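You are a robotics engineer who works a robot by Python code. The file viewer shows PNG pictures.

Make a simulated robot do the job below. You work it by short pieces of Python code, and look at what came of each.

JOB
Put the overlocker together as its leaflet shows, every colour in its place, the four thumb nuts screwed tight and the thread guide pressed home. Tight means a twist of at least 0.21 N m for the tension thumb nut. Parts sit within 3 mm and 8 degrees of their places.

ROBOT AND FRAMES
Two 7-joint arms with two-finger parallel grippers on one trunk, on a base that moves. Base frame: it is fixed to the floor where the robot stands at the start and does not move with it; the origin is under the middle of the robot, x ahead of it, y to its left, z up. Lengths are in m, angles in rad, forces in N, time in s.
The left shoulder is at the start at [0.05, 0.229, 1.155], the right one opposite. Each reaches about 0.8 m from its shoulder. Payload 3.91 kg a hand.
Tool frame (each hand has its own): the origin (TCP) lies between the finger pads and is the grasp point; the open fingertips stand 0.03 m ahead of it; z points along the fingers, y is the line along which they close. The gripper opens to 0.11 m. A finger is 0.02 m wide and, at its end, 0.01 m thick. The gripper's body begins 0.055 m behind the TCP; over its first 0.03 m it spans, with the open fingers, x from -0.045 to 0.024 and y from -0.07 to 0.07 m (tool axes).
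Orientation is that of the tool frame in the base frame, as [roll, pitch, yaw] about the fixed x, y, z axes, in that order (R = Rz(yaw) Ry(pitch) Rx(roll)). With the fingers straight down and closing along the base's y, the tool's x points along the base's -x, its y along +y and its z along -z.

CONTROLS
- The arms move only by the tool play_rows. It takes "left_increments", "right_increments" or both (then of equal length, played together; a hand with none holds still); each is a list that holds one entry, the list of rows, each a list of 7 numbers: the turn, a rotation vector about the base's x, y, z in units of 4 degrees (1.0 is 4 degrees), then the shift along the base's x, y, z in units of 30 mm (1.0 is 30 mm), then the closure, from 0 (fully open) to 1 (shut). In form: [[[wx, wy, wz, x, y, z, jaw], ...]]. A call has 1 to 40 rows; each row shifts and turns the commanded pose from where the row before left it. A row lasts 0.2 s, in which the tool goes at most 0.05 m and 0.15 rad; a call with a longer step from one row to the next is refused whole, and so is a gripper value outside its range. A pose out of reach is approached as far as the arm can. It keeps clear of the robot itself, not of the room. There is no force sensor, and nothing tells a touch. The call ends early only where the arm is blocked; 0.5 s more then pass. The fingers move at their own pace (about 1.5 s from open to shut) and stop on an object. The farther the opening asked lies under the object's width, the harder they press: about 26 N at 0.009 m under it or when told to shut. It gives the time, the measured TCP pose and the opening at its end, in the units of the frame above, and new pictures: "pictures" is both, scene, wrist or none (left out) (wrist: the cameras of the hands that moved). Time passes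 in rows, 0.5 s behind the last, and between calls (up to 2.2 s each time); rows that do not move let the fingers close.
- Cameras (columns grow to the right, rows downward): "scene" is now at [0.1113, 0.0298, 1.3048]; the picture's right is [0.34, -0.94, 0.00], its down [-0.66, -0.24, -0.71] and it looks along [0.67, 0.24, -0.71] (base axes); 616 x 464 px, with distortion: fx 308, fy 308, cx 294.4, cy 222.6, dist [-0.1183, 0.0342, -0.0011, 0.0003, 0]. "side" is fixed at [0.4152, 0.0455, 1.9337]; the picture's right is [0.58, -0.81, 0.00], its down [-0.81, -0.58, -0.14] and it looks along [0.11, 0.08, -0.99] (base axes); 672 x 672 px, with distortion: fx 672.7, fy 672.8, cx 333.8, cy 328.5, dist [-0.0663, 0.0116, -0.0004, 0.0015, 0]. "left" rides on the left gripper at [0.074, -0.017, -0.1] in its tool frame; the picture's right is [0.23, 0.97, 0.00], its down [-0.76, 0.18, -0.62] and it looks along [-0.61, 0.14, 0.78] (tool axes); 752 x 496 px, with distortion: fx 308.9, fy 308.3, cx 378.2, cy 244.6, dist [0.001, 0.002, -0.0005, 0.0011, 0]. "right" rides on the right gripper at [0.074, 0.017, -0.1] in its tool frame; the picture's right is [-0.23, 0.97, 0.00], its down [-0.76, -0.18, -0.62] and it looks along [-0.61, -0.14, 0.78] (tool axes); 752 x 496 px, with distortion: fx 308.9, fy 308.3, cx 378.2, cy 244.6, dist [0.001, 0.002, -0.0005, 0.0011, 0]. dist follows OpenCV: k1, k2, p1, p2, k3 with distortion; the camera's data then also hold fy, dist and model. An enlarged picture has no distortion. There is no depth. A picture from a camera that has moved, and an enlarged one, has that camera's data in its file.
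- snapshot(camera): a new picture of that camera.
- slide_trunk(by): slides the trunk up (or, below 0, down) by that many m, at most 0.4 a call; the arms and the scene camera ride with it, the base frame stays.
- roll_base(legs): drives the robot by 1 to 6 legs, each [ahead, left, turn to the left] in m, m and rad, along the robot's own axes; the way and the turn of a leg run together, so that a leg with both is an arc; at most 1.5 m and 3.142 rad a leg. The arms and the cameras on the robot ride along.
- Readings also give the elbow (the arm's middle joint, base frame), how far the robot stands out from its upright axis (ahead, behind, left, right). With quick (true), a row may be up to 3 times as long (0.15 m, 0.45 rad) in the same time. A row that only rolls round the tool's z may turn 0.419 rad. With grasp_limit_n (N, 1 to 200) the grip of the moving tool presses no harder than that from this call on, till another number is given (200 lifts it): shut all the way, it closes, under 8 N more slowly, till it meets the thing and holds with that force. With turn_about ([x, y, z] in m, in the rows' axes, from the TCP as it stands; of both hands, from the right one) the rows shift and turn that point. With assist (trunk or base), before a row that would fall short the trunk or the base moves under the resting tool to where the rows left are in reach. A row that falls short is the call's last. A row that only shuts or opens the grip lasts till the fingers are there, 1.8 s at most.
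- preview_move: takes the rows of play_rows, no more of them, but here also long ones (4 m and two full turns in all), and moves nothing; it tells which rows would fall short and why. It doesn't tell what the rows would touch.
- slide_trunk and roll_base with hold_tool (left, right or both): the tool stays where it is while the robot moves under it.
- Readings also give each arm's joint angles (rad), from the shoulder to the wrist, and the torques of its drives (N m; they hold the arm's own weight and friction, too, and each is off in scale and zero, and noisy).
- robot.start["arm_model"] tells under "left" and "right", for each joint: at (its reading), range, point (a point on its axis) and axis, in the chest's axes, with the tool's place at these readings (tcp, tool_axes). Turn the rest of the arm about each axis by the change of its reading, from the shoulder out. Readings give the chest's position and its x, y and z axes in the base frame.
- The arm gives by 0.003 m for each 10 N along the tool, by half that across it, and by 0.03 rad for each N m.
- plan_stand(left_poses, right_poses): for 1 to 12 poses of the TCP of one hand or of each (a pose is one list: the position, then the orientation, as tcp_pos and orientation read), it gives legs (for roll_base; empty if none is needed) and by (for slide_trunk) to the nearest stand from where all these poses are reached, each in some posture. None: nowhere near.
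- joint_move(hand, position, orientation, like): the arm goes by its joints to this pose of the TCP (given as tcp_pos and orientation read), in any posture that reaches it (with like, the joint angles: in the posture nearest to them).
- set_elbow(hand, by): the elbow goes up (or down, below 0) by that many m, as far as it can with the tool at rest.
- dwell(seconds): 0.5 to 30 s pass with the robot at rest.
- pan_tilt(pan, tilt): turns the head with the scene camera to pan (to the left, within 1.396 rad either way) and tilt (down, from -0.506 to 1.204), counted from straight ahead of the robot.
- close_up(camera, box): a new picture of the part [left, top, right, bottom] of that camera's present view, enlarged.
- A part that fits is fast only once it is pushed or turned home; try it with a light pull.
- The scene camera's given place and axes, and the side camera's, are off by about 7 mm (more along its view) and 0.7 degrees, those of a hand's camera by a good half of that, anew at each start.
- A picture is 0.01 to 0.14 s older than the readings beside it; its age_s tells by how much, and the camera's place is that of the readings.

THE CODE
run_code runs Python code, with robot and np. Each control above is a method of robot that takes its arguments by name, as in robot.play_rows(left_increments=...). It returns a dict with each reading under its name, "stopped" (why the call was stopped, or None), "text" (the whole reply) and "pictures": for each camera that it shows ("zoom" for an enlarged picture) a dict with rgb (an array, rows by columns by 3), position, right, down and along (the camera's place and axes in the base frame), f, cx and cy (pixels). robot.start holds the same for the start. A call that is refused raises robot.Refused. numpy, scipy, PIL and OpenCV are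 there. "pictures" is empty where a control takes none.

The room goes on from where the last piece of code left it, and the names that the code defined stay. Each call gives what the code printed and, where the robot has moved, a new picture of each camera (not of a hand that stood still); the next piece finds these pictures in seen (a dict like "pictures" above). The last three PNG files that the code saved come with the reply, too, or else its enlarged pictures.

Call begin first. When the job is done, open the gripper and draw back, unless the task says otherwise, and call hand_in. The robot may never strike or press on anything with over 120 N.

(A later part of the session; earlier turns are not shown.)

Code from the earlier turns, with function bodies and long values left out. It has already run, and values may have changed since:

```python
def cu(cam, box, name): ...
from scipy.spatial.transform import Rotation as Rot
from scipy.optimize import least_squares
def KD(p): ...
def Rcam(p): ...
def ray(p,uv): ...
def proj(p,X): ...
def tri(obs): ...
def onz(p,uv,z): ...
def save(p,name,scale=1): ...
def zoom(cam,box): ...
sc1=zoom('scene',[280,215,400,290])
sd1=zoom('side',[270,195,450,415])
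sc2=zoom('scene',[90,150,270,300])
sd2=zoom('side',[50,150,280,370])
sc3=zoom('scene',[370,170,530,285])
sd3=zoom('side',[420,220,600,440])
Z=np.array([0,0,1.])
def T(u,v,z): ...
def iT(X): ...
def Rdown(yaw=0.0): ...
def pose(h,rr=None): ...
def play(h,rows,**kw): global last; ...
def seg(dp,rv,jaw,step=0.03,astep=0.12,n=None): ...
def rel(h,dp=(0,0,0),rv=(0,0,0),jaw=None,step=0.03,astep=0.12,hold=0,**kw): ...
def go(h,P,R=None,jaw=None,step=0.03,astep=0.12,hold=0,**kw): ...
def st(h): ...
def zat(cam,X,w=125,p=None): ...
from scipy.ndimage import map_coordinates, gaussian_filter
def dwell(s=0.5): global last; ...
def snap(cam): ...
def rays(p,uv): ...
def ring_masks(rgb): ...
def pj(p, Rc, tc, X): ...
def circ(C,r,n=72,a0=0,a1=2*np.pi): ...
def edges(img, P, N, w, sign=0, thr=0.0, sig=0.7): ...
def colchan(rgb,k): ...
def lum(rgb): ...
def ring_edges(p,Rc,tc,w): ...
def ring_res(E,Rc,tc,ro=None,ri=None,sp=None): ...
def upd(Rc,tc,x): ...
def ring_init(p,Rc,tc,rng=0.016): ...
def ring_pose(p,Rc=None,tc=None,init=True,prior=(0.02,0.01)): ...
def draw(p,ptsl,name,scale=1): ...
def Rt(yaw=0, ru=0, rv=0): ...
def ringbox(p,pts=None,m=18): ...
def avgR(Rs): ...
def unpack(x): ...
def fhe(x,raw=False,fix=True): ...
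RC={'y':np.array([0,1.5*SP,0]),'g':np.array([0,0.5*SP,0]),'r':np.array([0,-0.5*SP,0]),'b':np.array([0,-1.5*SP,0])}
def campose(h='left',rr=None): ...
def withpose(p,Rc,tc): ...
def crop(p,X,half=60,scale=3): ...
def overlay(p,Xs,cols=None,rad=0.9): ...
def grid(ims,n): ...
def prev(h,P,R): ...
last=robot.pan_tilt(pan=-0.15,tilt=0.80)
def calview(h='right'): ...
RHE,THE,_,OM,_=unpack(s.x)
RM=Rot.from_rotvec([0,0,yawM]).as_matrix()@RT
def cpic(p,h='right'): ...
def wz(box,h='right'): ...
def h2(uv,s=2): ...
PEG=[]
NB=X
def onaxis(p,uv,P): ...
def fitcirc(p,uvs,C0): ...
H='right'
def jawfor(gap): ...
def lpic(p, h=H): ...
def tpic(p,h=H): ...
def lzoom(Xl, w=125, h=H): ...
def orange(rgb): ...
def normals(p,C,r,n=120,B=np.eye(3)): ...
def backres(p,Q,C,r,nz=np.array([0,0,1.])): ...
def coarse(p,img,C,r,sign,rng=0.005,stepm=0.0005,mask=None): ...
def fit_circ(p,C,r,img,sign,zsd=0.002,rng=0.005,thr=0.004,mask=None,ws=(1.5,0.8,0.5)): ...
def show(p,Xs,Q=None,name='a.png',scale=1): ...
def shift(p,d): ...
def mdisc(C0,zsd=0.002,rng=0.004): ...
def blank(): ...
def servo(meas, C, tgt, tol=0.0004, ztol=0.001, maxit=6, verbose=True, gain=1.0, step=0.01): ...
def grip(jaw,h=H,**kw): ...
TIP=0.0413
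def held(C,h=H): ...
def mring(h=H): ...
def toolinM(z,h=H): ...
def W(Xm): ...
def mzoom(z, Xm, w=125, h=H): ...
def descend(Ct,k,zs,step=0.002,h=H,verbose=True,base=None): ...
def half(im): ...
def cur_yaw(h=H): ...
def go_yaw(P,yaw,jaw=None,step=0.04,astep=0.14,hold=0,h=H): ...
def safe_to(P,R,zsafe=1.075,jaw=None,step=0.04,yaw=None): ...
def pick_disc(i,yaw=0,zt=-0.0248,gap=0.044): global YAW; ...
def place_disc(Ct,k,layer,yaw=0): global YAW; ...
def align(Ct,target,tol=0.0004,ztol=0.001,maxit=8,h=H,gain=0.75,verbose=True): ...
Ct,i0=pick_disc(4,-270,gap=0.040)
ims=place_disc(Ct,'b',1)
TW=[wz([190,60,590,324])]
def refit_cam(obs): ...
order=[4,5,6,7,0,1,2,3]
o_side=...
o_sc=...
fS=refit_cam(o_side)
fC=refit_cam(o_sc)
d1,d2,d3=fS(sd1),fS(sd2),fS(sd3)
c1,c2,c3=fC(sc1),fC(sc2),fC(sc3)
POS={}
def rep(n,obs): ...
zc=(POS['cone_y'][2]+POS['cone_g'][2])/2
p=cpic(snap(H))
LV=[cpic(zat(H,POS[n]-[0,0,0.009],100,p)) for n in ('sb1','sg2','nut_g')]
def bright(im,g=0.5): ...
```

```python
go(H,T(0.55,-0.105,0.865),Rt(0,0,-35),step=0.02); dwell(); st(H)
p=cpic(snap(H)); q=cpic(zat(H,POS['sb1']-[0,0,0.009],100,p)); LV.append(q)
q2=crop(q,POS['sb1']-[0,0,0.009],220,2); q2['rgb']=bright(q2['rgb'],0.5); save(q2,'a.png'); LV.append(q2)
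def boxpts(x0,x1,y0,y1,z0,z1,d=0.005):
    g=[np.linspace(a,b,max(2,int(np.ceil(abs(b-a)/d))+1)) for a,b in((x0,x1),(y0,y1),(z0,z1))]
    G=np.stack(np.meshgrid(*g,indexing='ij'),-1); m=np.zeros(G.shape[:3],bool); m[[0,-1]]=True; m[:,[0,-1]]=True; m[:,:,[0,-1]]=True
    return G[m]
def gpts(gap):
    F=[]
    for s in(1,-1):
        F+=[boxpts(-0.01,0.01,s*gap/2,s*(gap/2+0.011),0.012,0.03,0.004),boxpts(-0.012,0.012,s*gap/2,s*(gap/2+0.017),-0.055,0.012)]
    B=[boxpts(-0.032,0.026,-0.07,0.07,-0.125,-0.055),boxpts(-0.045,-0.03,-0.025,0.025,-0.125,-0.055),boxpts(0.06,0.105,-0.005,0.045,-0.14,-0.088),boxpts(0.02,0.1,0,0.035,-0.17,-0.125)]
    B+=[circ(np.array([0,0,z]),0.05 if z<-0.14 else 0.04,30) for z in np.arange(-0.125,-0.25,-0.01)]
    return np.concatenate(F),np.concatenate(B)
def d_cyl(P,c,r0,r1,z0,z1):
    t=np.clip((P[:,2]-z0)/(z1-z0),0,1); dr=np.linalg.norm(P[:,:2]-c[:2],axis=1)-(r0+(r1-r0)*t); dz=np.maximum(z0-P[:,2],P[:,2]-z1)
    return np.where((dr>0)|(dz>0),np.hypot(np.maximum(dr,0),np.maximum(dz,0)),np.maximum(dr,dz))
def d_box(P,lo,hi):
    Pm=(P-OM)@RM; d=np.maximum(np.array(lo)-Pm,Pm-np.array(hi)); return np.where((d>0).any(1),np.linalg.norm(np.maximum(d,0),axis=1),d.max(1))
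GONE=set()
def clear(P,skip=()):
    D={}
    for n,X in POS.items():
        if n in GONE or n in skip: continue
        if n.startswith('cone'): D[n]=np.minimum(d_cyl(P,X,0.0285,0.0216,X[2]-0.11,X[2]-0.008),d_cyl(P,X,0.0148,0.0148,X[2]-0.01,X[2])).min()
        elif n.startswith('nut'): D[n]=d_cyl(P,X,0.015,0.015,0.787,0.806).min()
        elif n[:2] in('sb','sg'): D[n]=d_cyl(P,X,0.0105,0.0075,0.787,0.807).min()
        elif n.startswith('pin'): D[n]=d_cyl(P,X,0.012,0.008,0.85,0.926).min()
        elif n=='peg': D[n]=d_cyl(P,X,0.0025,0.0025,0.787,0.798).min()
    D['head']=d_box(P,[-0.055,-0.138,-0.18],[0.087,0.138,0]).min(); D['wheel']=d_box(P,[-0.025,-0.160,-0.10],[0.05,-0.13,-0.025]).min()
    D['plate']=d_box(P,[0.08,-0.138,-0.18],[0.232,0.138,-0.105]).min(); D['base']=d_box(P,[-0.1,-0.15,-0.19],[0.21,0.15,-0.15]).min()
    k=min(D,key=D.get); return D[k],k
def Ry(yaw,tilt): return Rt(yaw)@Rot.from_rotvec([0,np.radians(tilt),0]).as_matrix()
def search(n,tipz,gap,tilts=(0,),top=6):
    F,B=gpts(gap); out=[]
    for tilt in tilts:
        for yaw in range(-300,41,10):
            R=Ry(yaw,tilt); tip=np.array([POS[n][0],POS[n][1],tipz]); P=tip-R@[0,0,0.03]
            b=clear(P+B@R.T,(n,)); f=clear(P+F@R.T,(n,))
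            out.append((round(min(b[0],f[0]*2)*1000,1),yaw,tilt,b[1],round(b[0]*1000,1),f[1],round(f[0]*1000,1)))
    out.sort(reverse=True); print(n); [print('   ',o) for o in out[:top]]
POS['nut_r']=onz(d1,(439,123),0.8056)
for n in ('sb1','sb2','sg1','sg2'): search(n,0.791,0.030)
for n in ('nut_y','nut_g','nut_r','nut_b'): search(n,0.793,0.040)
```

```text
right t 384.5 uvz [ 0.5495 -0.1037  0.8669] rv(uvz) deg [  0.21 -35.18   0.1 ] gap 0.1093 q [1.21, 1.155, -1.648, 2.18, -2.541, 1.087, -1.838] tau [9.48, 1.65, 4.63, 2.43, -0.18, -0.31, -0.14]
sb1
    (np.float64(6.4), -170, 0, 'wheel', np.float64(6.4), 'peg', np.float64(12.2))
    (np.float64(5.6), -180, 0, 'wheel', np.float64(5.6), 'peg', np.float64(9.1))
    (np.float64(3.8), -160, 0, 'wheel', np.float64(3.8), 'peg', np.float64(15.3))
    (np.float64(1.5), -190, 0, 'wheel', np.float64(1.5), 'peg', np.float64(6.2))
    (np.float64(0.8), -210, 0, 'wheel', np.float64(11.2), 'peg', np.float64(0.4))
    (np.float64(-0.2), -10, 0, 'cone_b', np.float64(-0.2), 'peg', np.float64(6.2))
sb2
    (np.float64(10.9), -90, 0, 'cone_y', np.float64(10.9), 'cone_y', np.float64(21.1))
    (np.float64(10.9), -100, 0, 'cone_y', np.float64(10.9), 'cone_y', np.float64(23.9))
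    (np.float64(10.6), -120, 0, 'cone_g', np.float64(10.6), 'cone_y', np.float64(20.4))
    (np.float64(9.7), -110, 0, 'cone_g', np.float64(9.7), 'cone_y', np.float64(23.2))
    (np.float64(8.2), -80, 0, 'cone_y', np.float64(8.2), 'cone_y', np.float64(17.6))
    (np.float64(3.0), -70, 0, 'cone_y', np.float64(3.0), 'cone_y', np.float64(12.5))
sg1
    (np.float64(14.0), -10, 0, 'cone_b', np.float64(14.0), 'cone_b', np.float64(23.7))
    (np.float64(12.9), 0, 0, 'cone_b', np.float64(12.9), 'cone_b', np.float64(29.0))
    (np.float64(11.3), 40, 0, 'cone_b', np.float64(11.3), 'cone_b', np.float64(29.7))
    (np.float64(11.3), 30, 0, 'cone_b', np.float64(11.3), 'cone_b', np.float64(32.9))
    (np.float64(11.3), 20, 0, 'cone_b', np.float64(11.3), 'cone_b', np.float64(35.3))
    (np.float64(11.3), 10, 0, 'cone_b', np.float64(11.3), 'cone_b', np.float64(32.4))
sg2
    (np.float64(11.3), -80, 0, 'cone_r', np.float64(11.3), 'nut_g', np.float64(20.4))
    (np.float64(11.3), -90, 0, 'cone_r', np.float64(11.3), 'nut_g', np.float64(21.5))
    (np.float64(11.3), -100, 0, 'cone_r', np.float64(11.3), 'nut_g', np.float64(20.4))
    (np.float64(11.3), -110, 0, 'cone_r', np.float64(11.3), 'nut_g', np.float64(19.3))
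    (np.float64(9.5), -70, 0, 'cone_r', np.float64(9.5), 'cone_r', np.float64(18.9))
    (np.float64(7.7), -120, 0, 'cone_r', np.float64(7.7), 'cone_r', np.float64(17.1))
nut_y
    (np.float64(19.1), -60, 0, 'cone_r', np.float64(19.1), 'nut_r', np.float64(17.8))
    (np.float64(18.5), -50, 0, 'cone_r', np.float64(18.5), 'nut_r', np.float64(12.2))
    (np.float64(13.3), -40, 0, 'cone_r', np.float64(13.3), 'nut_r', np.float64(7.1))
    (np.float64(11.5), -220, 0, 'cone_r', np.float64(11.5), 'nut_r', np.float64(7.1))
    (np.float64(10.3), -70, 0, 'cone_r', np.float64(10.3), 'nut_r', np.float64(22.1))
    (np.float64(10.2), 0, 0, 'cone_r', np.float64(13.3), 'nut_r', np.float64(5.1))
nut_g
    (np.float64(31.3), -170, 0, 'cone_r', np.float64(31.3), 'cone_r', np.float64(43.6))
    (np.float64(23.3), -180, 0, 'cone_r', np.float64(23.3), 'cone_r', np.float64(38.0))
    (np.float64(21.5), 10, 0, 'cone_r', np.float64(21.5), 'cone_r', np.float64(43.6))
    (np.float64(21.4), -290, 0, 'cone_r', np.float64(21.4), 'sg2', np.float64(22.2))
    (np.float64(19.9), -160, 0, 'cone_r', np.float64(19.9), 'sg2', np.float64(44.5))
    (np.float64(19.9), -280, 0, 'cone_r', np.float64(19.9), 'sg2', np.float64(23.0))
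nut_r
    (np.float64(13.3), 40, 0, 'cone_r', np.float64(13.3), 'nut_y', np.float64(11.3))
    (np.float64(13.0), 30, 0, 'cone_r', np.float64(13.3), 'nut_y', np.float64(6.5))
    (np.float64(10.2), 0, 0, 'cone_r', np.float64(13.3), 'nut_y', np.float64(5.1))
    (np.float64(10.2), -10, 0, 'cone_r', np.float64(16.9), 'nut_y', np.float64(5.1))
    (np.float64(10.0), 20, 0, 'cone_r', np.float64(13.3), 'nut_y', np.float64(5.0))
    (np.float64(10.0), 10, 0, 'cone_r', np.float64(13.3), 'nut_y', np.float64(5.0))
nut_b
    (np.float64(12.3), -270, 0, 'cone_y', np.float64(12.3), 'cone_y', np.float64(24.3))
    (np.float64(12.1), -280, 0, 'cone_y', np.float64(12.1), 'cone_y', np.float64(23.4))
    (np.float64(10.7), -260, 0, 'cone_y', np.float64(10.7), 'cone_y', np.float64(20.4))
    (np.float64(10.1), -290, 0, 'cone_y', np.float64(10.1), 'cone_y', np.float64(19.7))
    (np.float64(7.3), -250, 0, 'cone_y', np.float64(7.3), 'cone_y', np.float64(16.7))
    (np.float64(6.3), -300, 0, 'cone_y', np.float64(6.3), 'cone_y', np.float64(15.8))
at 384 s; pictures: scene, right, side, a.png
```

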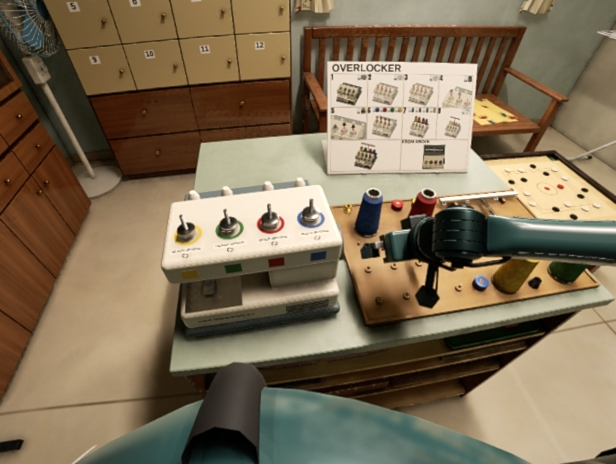

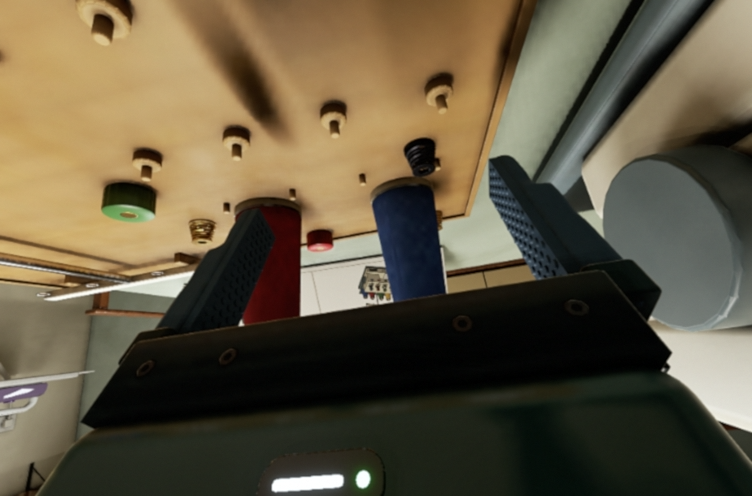

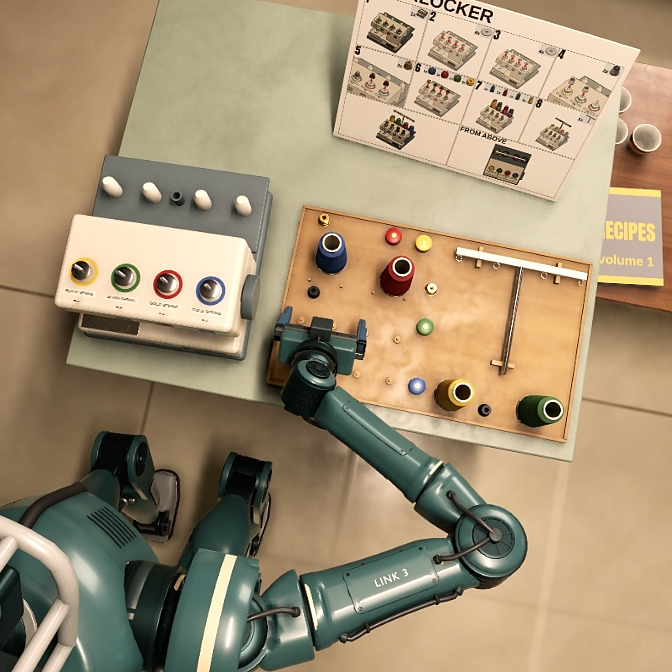

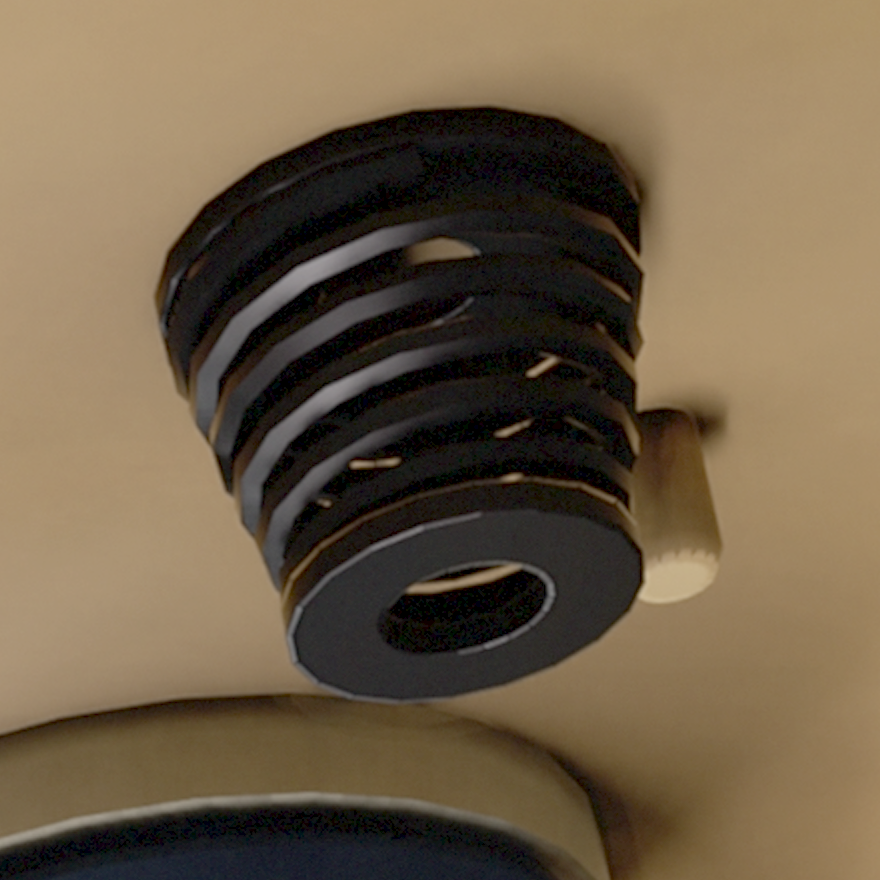

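```python
q2=LV[-1]; pt=onz(q2,(466,607),0.8065); print(iT(pt))
print('cap top',fitcirc(q2,[(288,640),(340,560),(480,511),(600,520),(642,570),(600,638),(480,692),(390,702),(320,685)],pt))
print('hole',fitcirc(q2,[(378,622),(420,578),(490,560),(554,595),(510,637),(440,653)],pt))
print('cap bottom',fitcirc(q2,[(284,600),(340,533),(470,482),(600,492)],pt))
print('base bottom',fitcirc(q2,[(155,290),(220,183),(330,128),(470,107),(570,122),(637,187)],pt))
rel(H,T(-0.02,0,0.10),step=0.025)
for n in ('sb1','sb2','sg1','sg2'): search(n,0.793,0.030,tilts=(-25,-15,15,25),top=8)
blank()
```

```text
[ 0.6134 -0.0734  0.8065]
cap top (array([0.8065, 0.0079]), array([-0.0352,  0.2516, -0.0091, -0.1504, -0.186 , -0.042 ,  0.0343,  0.113 ,  0.0238]))
hole (array([0.8065, 0.0038]), array([ 0.0318,  0.0076, -0.0393,  0.0344,  0.0429, -0.0773]))
cap bottom (array([0.8051, 0.0078]), array([ 0.0204, -0.0583,  0.0493, -0.0114]))
base bottom (array([0.7887, 0.0109]), array([-0.0362,  0.2956,  0.0615, -0.2507, -0.1006,  0.0304]))
sb1
    (np.float64(27.0), -140, 25, 'cone_b', np.float64(27.0), 'cone_b', np.float64(13.6))
    (np.float64(21.7), 40, -25, 'cone_b', np.float64(21.7), 'cone_b', np.float64(13.6))
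    (np.float64(20.7), -150, 25, 'wheel', np.float64(20.7), 'cone_b', np.float64(16.1))
    (np.float64(18.1), 30, -25, 'wheel', np.float64(18.1), 'cone_b', np.float64(16.1))
    (np.float64(16.6), -130, 25, 'cone_b', np.float64(16.6), 'cone_b', np.float64(11.5))
    (np.float64(13.9), -160, 25, 'wheel', np.float64(13.9), 'peg', np.float64(16.1))
    (np.float64(13.4), -150, 15, 'wheel', np.float64(13.4), 'cone_b', np.float64(15.5))
    (np.float64(12.2), 20, -25, 'wheel', np.float64(12.2), 'peg', np.float64(16.1))
sb2
    (np.float64(4.9), -180, 25, 'cone_y', np.float64(4.9), 'cone_y', np.float64(3.7))
    (np.float64(3.3), -280, -15, 'cone_g', np.float64(3.3), 'cone_g', np.float64(22.8))
    (np.float64(-0.4), 0, -25, 'cone_y', np.float64(-0.4), 'cone_y', np.float64(3.7))
    (np.float64(-0.5), -290, -15, 'cone_g', np.float64(-0.5), 'cone_g', np.float64(17.7))
    (np.float64(-1.9), -230, -15, 'cone_g', np.float64(-1.9), 'cone_y', np.float64(7.9))
    (np.float64(-4.1), -240, -15, 'cone_g', np.float64(-4.1), 'cone_y', np.float64(10.9))
    (np.float64(-4.1), -250, -15, 'cone_g', np.float64(-4.1), 'cone_y', np.float64(14.7))
    (np.float64(-4.1), -260, -15, 'cone_g', np.float64(-4.1), 'cone_y', np.float64(19.1))
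sg1
    (np.float64(41.8), -20, 25, 'plate', np.float64(41.8), 'cone_b', np.float64(23.0))
    (np.float64(36.5), -10, 25, 'plate', np.float64(36.5), 'cone_b', np.float64(26.7))
    (np.float64(36.5), -190, -25, 'plate', np.float64(36.5), 'cone_b', np.float64(26.7))
    (np.float64(36.1), -30, 25, 'cone_b', np.float64(36.1), 'cone_b', np.float64(20.0))
    (np.float64(34.9), -10, 15, 'plate', np.float64(34.9), 'cone_b', np.float64(26.1))
    (np.float64(33.4), -200, -25, 'cone_b', np.float64(33.4), 'cone_b', np.float64(23.0))
    (np.float64(30.1), -210, -25, 'cone_b', np.float64(30.1), 'cone_b', np.float64(20.0))
    (np.float64(29.8), -20, 15, 'cone_b', np.float64(29.8), 'cone_b', np.float64(22.3))
sg2
    (np.float64(43.5), -90, 25, 'cone_r', np.float64(43.5), 'nut_g', np.float64(22.1))
    (np.float64(42.8), -80, 25, 'cone_r', np.float64(42.8), 'nut_g', np.float64(22.8))
    (np.float64(41.4), -70, 25, 'cone_r', np.float64(41.4), 'cone_r', np.float64(21.0))
    (np.float64(40.5), -100, 25, 'cone_r', np.float64(43.4), 'nut_g', np.float64(20.3))
    (np.float64(36.4), -270, -25, 'cone_r', np.float64(36.4), 'nut_g', np.float64(22.1))
    (np.float64(36.1), -280, -25, 'cone_r', np.float64(36.1), 'nut_g', np.float64(20.3))
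    (np.float64(34.9), -110, 25, 'cone_r', np.float64(43.5), 'nut_g', np.float64(17.4))
    (np.float64(34.8), -260, -25, 'cone_r', np.float64(34.8), 'nut_g', np.float64(22.8))
at 386 s; pictures: scene, right, side, z.png
```

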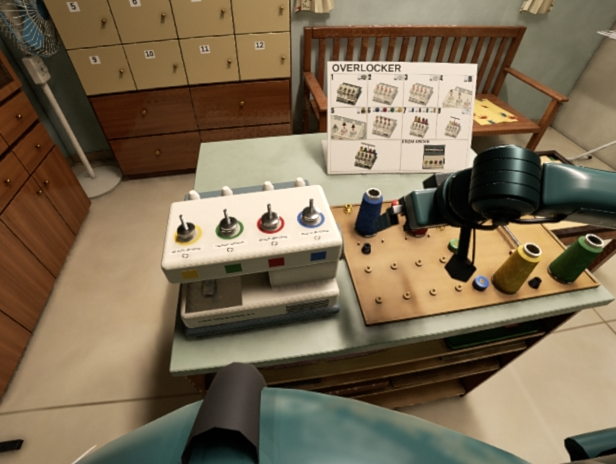

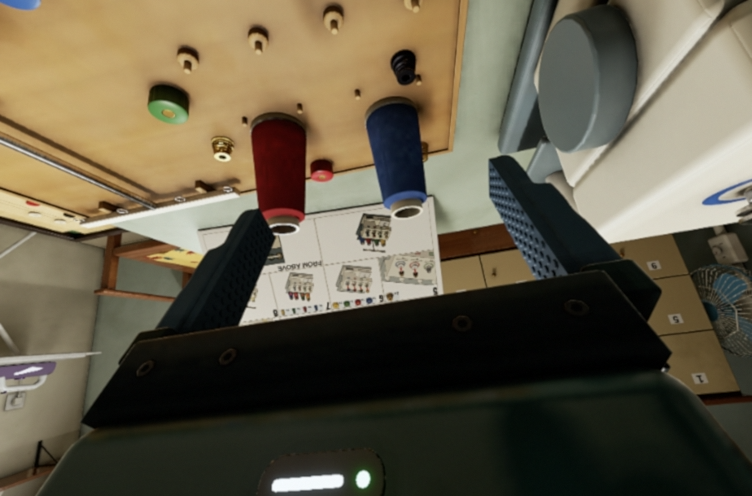

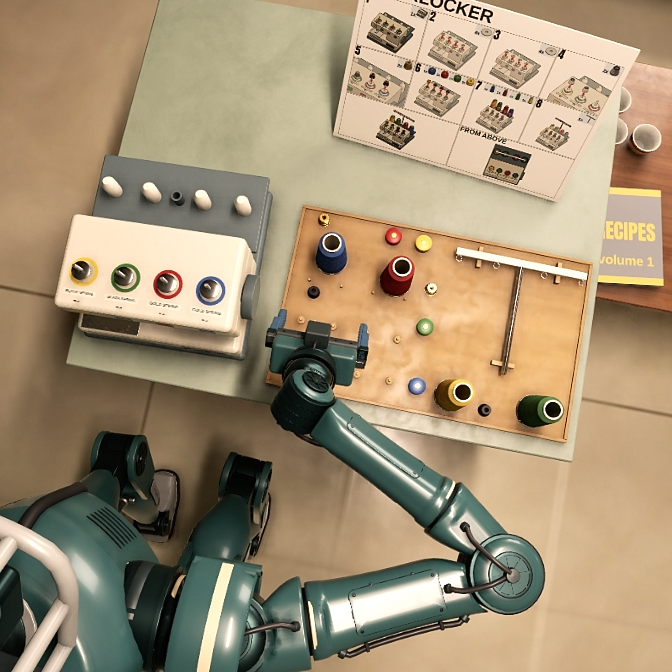

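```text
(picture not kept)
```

```python
def evalg(n,tipz,gap,yaw,tilt):
    F,B=gpts(gap); R=Ry(yaw,tilt); tip=np.array([POS[n][0],POS[n][1],tipz]); P=tip-R@[0,0,0.03]
    bs=[clear(P+B@R.T+[0,0,dz],(n,)) for dz in (0,0.02,0.04,0.07)]; f=clear(P+F@R.T,(n,))
    b=min(bs); print(n,yaw,tilt,'body',b[1],round(b[0]*1000,1),'fing',f[1],round(f[0]*1000,1))
for a in [(30,-15),(30,-20),(35,-20),(25,-20),(35,-25)]: evalg('sb1',0.795,0.032,*a)
def logimg(rgb,off=12): return np.log(gaussian_filter(rgb.astype(float),(0.8,0.8,0))+off)
def basis(ax):
    ax=ax/np.linalg.norm(ax); a=np.cross([0,1,0.],ax); a/=np.linalg.norm(a); return np.stack([a,np.cross(ax,a),ax],1)
def arcmask(p,C,B,mode,lim,n):
    X=circ(np.zeros(3),1,n)@B.T; d=p['position']-C; d=d-(d@B[:,2])*B[:,2]; d/=np.linalg.norm(d); c=X@d
    return np.ones(n,bool) if mode=='all' else (c>np.cos(np.radians(lim)) if mode=='near' else -c>np.cos(np.radians(lim)))
def fit_body(p,C,model,img=None,ax=Z,zsd=0.0015,tiltsd=None,rng=0.004,ws=(1.2,0.7,0.45),thr=0.01,occ=None,n=96):
    # model: list of (dz, r, mode, lim)
    img=logimg(p['rgb']) if img is None else img
    C=np.array(C,float); z0=C[2]; ax=np.array(ax,float); B0=basis(ax); B=B0
    if rng:
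        gx=gaussian_filter(img,(1.5,1.5,0),order=(0,1,0)); gy=gaussian_filter(img,(1.5,1.5,0),order=(1,0,0))
        ds=np.arange(-rng,rng+1e-9,0.00025); D=np.stack(np.meshgrid(ds,ds,[0],indexing='ij'),-1).reshape(-1,3); sc=np.zeros(len(D))
        for dz,r,mode,lim in model:
            Cc=C+B[:,2]*dz; m=arcmask(p,Cc,B,mode,lim,48); P,N,_=normals(p,Cc,r,48,B)
            dP=proj(p,Cc+D)-proj(p,Cc); PP=P[m][None]+dP[:,None]
            g=np.stack([map_coordinates(gx[...,c],[PP[...,1],PP[...,0]],order=1)*N[m][:,0]+map_coordinates(gy[...,c],[PP[...,1],PP[...,0]],order=1)*N[m][:,1] for c in range(img.shape[2])],-1)
            sc+=np.sqrt(np.clip(np.linalg.norm(g,axis=2),0,0.25)).sum(1)
        C=C+D[sc.argmax()]
    t=np.zeros(2)
    for w in ws:
        Qs=[]
        for dz,r,mode,lim in model:
            Cc=C+B[:,2]*dz; P,N,ppm=normals(p,Cc,r,n,B); Q,ok,b=edges(img,P,N,max(2,w*ppm),thr=thr,sig=0.9)
            ok&=arcmask(p,Cc,B,mode,lim,n)
            if occ is not None: ok&=~occ(Cc+circ(np.zeros(3),r,n)@B.T)
            Qs.append(Q[ok])
        def f(x):
            a=B0@np.array([x[3],x[4],1.]); a/=np.linalg.norm(a)
            return np.concatenate([backres(p,Q,x[:3]+a*dz,r,a) for Q,(dz,r,_,_) in zip(Qs,model) if len(Q)]+[[0.1*(x[2]-z0)/zsd],0.1*x[3:]/(tiltsd or 1e-4)])
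        s=least_squares(f,np.r_[C,t],loss='cauchy',f_scale=0.12,x_scale=[.001]*3+[.02]*2)
        C=s.x[:3]; t=s.x[3:]; B=basis(B0@np.r_[t,1.])
    res=s.fun[:-3]
    return C,B,np.concatenate(Qs),res
def bodypts(C,B,model,n=40): return [C+B[:,2]*dz+circ(np.zeros(3),r,n)@B.T for dz,r,_,_ in model]
SPR=[(0,0.0079,'far',100),(0,0.00378,'all',0),(-0.0179,0.01087,'near',95)]
def mspr(C0,zsd=0.0015,rng=0.004,tiltsd=None,occ=None,ax=Z):
    q=lzoom(C0-[0,0,0.008]); C,B,Q,res=fit_body(q,C0,SPR,zsd=zsd,rng=rng,tiltsd=tiltsd,occ=occ,ax=ax)
    return C,q,Q,B,int((np.abs(res)<0.18).sum())
def showb(out,model,name='a.png',g=0.55,scale=1):
    C,q,Q,B,n=out; q=dict(q); q['rgb']=bright(q['rgb'],g); return show(q,bodypts(C,B,model),Q,name,scale)
R=Ry(33,-22); evalg('sb1',0.795,0.032,33,-22)
tcp_for=lambda X,R,tipz: np.array([X[0],X[1],tipz])-R@[0,0,0.03]
Pg=tcp_for(POS['sb1'],R,0.795)
go(H,Pg+[0,0,0.16],R,jaw=jawfor(0.034)); go(H,Pg+[0,0,0.035],R,step=0.02,hold=2); st(H)
out=mspr(POS['sb1']-pose(H)[0]); print(iT(out[0]+pose(H)[0]),out[-1]); showb(out,SPR,scale=1.5)
```

```text
sb1 30 -15 body wheel 10.7 fing cone_b 15.1
sb1 30 -20 body wheel 14.4 fing cone_b 15.4
sb1 35 -20 body wheel 17.4 fing cone_b 13.9
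sb1 25 -20 body wheel 11.8 fing cone_b 17.1
sb1 35 -25 body wheel 21.8 fing cone_b 14.2
sb1 33 -22 body wheel 17.8 fing cone_b 14.6
right t 389.7 uvz [ 0.6042 -0.0769  0.8567] rv(uvz) deg [  6.1  -21.33  32.53] gap 0.0346 q [1.246, 0.974, -1.553, 1.784, -1.925, 1.002, -2.831] tau [12.68, 0.61, 5.46, 2.02, 0.2, -0.37, -0.09]
[ 0.6159 -0.0729  0.805 ] 147
at 390 s; pictures: scene, right, side, a.png
```

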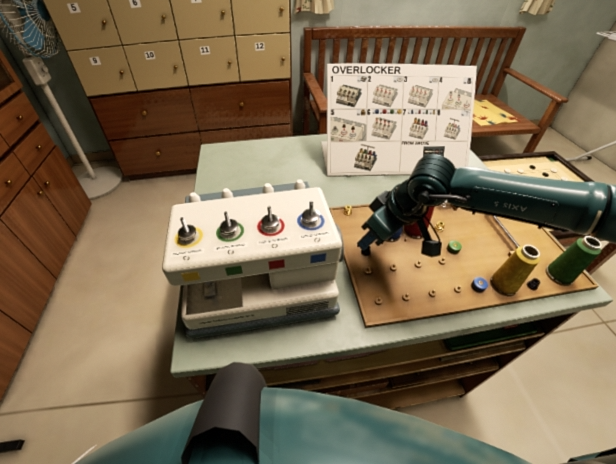

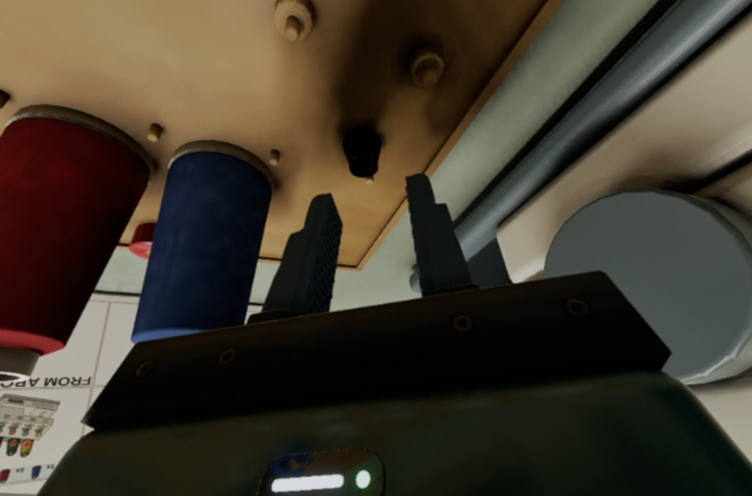

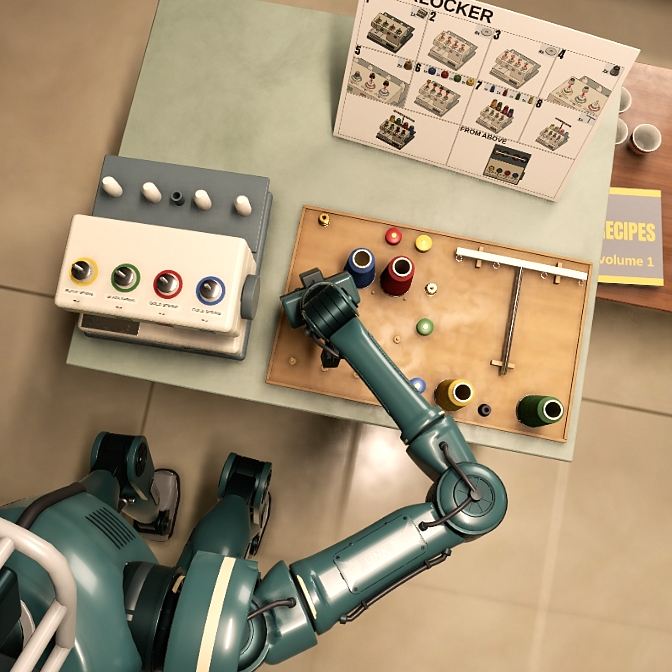

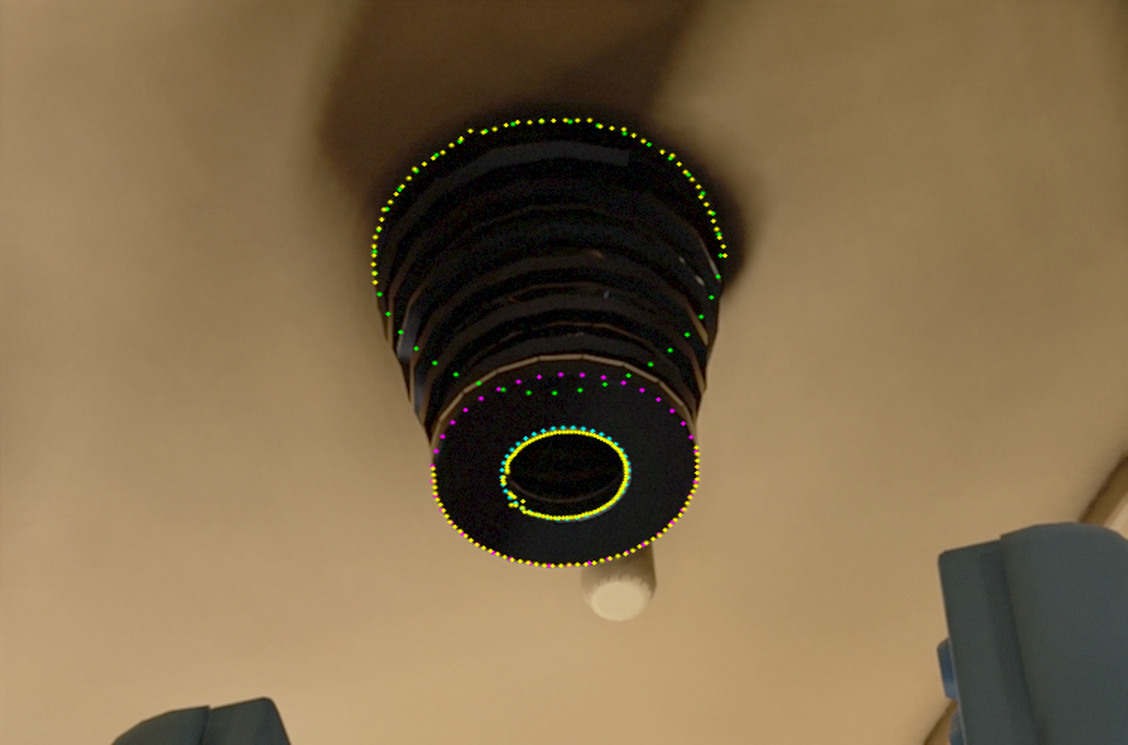

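```python
s1=fS(zoom('side',[270,195,450,415])); save(grid([sd1['rgb'],s1['rgb']],2),'a.png')
save(zoom('scene',[335,165,475,270]),'b.png',1.5)
print(last['text'])
```

```text
time: 389.7
left_tcp_pos: [0.2206, 0.6368, 1.1706]
left_orientation: [3.14, 0.002, -2.704]
left_finger_gap: 0.11
left_joint angles: [2.166, 1.185, -1.609, 1.892, -1.176, 1.976, -2.36]
left_joint torques: [8.9, -4.37, 5.12, -1.5, 0.1, 0.09, -0.13]
left_elbow: [-0.0433, 0.7099, 1.2365]
right_tcp_pos: [0.5803, 0.1849, 0.8567]
right_orientation: [-3.138, 0.382, -2.131]
right_finger_gap: 0.0346
right_joint angles: [1.246, 0.974, -1.553, 1.784, -1.925, 1.002, -2.831]
right_joint torques: [12.68, 0.61, 5.46, 2.02, 0.2, -0.37, -0.09]
right_elbow: [0.4401, -0.148, 1.0984]
right joints allow a turn about the tool's z of: [6.283, -0.175]
trunk travel left (down, up): [-0.38, 0.123]
robot x, y, heading: [0.0274, 0.1815, 0.439]
stands out: [0.534, 0.295, 0.571, 0.537]
chest position: [0.0263, 0.182, 1.1599]
chest axes: [[0.9044, 0.4267, 0.0], [-0.4267, 0.9044, 0.0], [0.0, 0.0, 1.0]]
head pan, tilt: [-0.152, 0.799]
at 390 s; pictures: a.png, b.png
```

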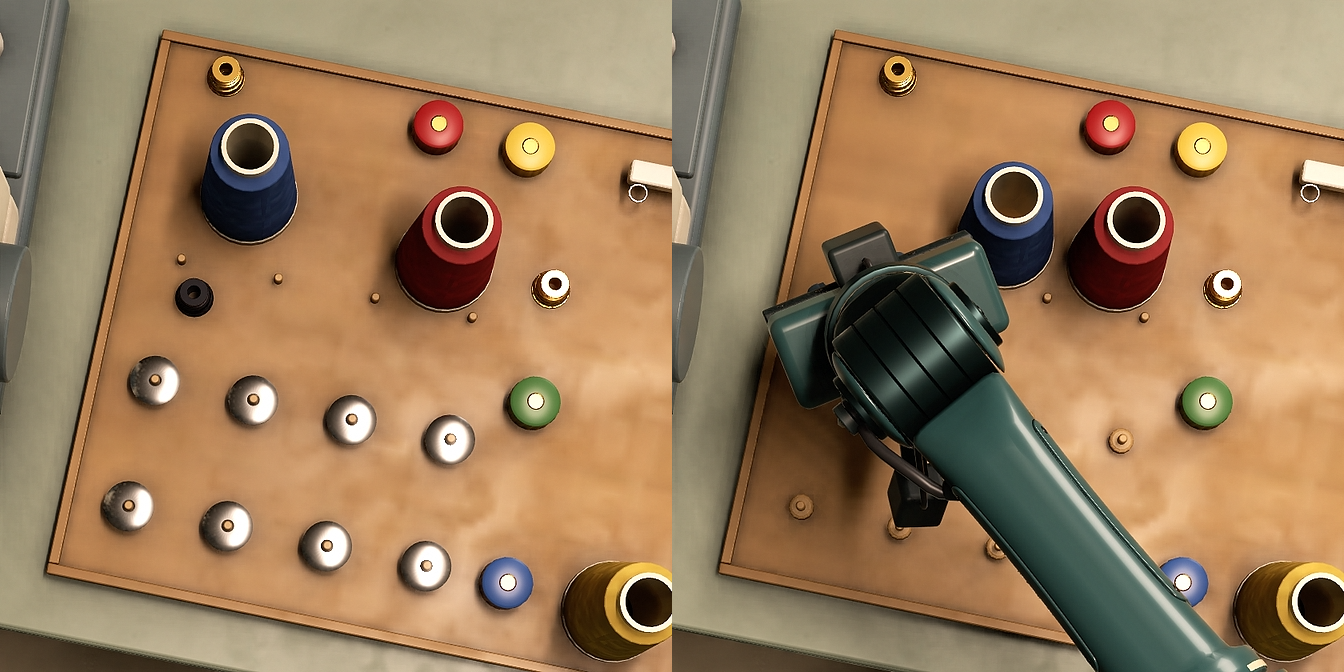

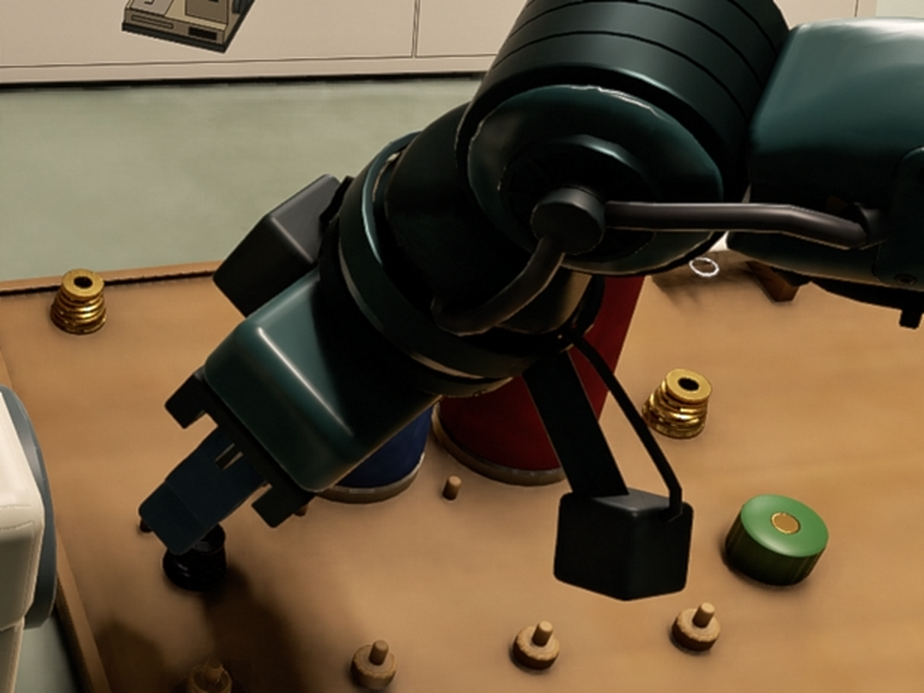

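```python
old=POS['cone_b'].copy(); POS['cone_b']=onz(s1,(1014-672,195),zc); print(iT(POS['cone_b']),np.linalg.norm(POS['cone_b']-old))
F,B=gpts(0.034); P,Rn=pose(H); print('now',clear(P+B@Rn.T),clear(P+F@Rn.T,('sb1',)))
POS['cone_b'],tmp=old,POS['cone_b']; print('with old place',[d_cyl(P+np.r_[F,B]@Rn.T,old,0.0285,0.0216,0.788,0.898).min()]); POS['cone_b']=tmp
for a in [(33,-22),(20,-22),(10,-15),(0,0),(20,-25)]: evalg('sb1',0.795,0.034,*a)
search('sb1',0.793,0.032,tilts=(0,),top=8); search('sb1',0.794,0.032,tilts=(-20,-10,10,20),top=10)
blank()
```

```text
[ 0.6624 -0.1445  0.8977] 0.054136227845879584
now (np.float64(0.015194430700224415), 'wheel') (np.float64(0.030014875808492648), 'cone_b')
with old place [np.float64(0.016654949174259116)]
sb1 33 -22 body cone_b -3.9 fing peg 18.1
sb1 20 -22 body cone_b 5.0 fing peg 17.2
sb1 10 -15 body cone_b 5.8 fing peg 13.6
sb1 0 0 body cone_b -5.9 fing peg 9.9
sb1 20 -25 body cone_b 9.2 fing peg 17.4
sb1
    (np.float64(4.2), -280, 0, 'cone_b', np.float64(13.6), 'peg', np.float64(2.1))
    (np.float64(2.7), -10, 0, 'wheel', np.float64(2.7), 'peg', np.float64(6.3))
    (np.float64(2.2), -290, 0, 'cone_b', np.float64(2.2), 'peg', np.float64(5.0))
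    (np.float64(1.5), -190, 0, 'wheel', np.float64(1.5), 'peg', np.float64(6.3))
    (np.float64(0.2), -210, 0, 'wheel', np.float64(11.2), 'peg', np.float64(0.1))
    (np.float64(-0.0), -180, 0, 'cone_b', np.float64(-0.0), 'peg', np.float64(9.5))
    (np.float64(-0.3), -200, 0, 'wheel', np.float64(-0.3), 'peg', np.float64(3.5))
    (np.float64(-1.4), -220, 0, 'cone_b', np.float64(13.3), 'peg', np.float64(-0.7))
sb1
    (np.float64(8.0), -170, 20, 'wheel', np.float64(8.0), 'peg', np.float64(13.2))
    (np.float64(7.2), 10, -20, 'wheel', np.float64(7.2), 'peg', np.float64(13.2))
    (np.float64(7.0), -160, 20, 'cone_b', np.float64(7.0), 'peg', np.float64(16.5))
    (np.float64(5.0), 0, -10, 'wheel', np.float64(5.0), 'peg', np.float64(9.6))
    (np.float64(4.8), -180, 10, 'wheel', np.float64(4.8), 'peg', np.float64(9.6))
    (np.float64(4.1), 0, -20, 'wheel', np.float64(4.1), 'peg', np.float64(10.0))
    (np.float64(4.0), -180, 20, 'wheel', np.float64(4.0), 'peg', np.float64(10.0))
    (np.float64(3.8), -170, 10, 'cone_b', np.float64(3.8), 'peg', np.float64(12.9))
    (np.float64(2.3), 20, -20, 'cone_b', np.float64(2.3), 'peg', np.float64(16.5))
    (np.float64(1.7), -280, 10, 'wheel', np.float64(1.7), 'peg', np.float64(1.7))
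at 390 s; pictures: z.png
```

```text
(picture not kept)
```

```python
for a in [(-275,0),(-280,0),(-283,0),(-286,0)]: evalg('sb1',0.797,0.028,*a)
rel(H,T(-0.005,0,0.03),step=0.015); rel(H,[0,0,0.19],step=0.03)
go(H,POS['sb1']*[1,1,0]+[0,0,1.075],Rt(0))
YAW=-279; safe_to(POS['sb1'],None,jaw=jawfor(0.028))
go(H,POS['sb1']*[1,1,0]+[0,0,0.94],Rt(YAW),hold=2); st(H)
out=mspr(POS['sb1']-pose(H)[0]); print(iT(out[0]+pose(H)[0]),out[-1]); showb(out,SPR,scale=1.2)
```

```text
sb1 -275 0 body cone_b 18.9 fing peg 0.7
sb1 -280 0 body cone_b 13.9 fing peg 2.1
sb1 -283 0 body cone_b 10.7 fing peg 3.0
sb1 -286 0 body cone_b 7.3 fing peg 3.9
right t 403.4 uvz [ 0.6124 -0.0736  0.9408] rv(uvz) deg [ 0.27  0.31 81.16] gap 0.0276 q [1.62, 0.759, -1.726, 1.557, -1.531, 1.452, 2.522] tau [14.32, -0.69, 5.36, 0.66, 0.17, -0.17, -0.09]
[ 0.6147 -0.0732  0.8063] 172
at 403 s; pictures: scene, right, side, a.png
```

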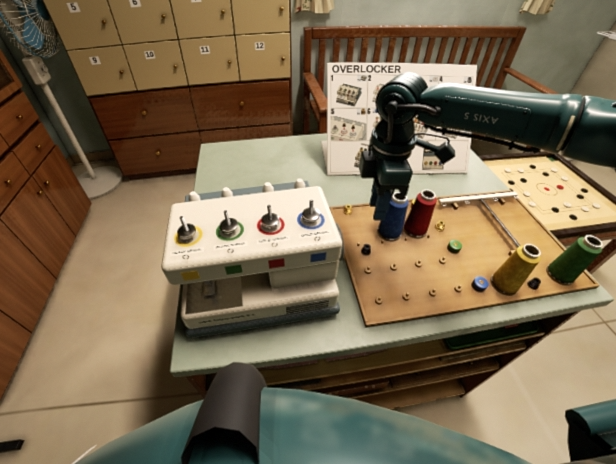

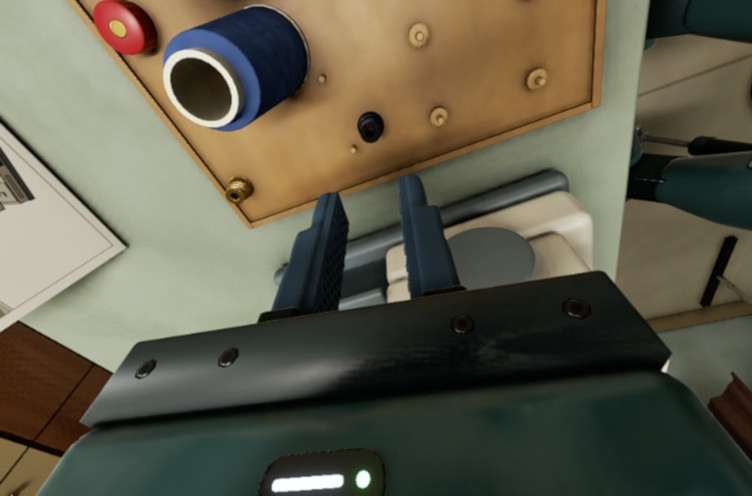

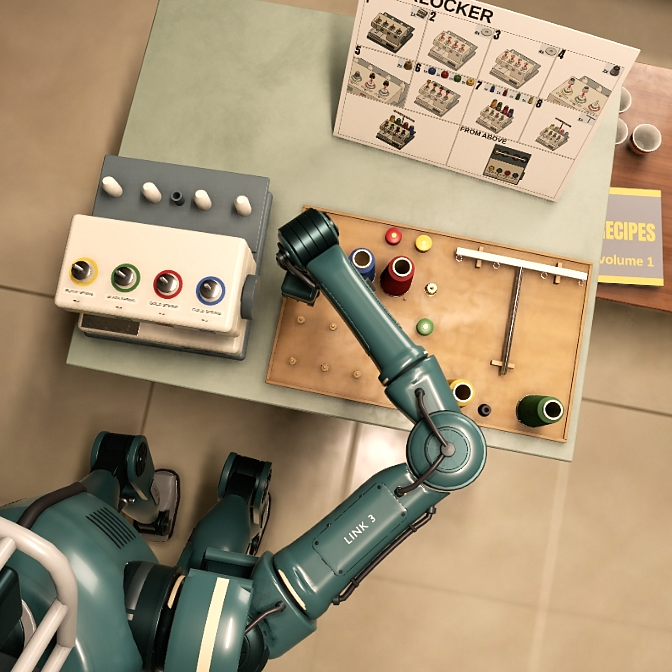

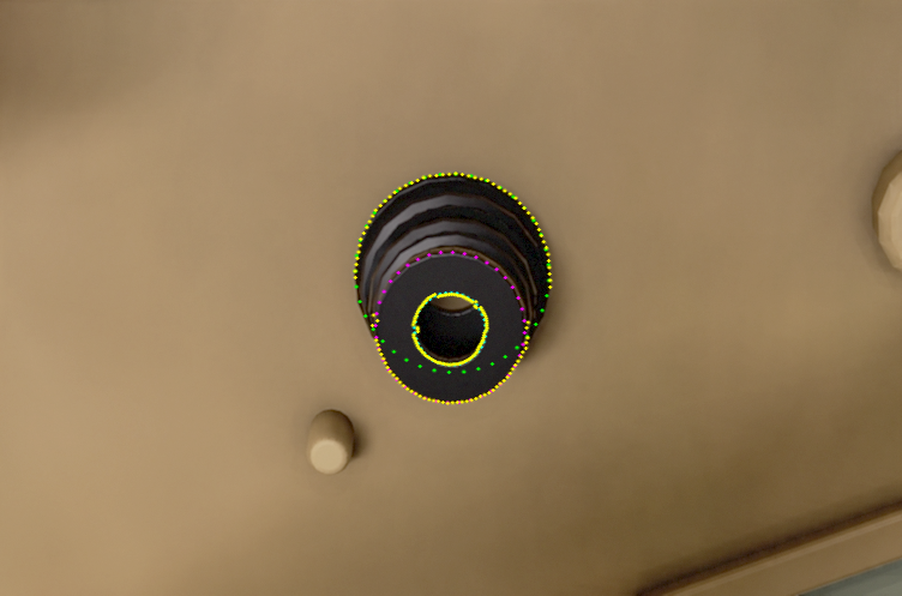

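```python
SPR=[(0,0.0079,'far',95),(0,0.00362,'all',0),(-0.0179,0.01087,'near',90)]
POS['sb1']=out[0]+pose(H)[0]
def lower_on(meas,X,R,zt,pre=0.042,tol=0.0007,ztol=0.0008,nmin=50):
    go(H,X+[0,0,pre+0.004],R,step=0.015,hold=2)
    out,ok=servo(meas,X-pose(H)[0],np.array([0,0,-pre]),tol=0.001,ztol=0.004)
    C=out[0]; d=np.array([C[0],C[1],C[2]-zt+0.001]); rel(H,d,step=0.005,hold=2)
    out,ok=servo(meas,C-d,np.array([0,0,zt]),tol=tol,ztol=ztol,gain=0.8)
    return out
out=lower_on(mspr,POS['sb1'],Rt(YAW),-0.0212); st(H)
i1=showb(out,SPR,None)
C=out[0]
assert out[-1]>50 and np.linalg.norm(C[:2])<0.0012
grip(1.0,grasp_limit_n=10); dwell(0.5); st(H)
o2=mspr(C,rng=0.002,tiltsd=0.05); print(iT(o2[0])*1000,np.degrees(iT(o2[3][:,2])),o2[-1])
save(grid([i1,showb(o2,SPR,None)],2),'a.png')
```

```text
err mm [ 1.87  1.69 -2.41] 148
  err mm [-1.57 -1.1  -0.94] 131
  err mm [ 0.17  0.01 -0.78] 137
  err mm [-0.02 -0.47 -1.42] 143
  err mm [ 0.05 -0.5  -0.36] 144
right t 408.7 uvz [ 0.6154 -0.0735  0.8278] rv(uvz) deg [-0.26 -0.14 80.82] gap 0.0276 q [1.431, 0.693, -1.806, 1.447, -1.646, 1.234, 2.517] tau [14.73, -0.78, 5.07, 1.02, 0.32, -0.09, -0.14]
right t 410.4 uvz [ 0.6149 -0.0742  0.8279] rv(uvz) deg [-0.26 -0.14 80.82] gap 0.0182 q [1.431, 0.696, -1.806, 1.447, -1.646, 1.234, 2.515] tau [14.79, -0.33, 5.17, 0.86, 0.29, -0.11, -0.15]
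[  0.0904   0.655  -21.7637] [-0.2357  0.557  57.2926] 127
at 410 s; pictures: scene, right, side, a.png
```

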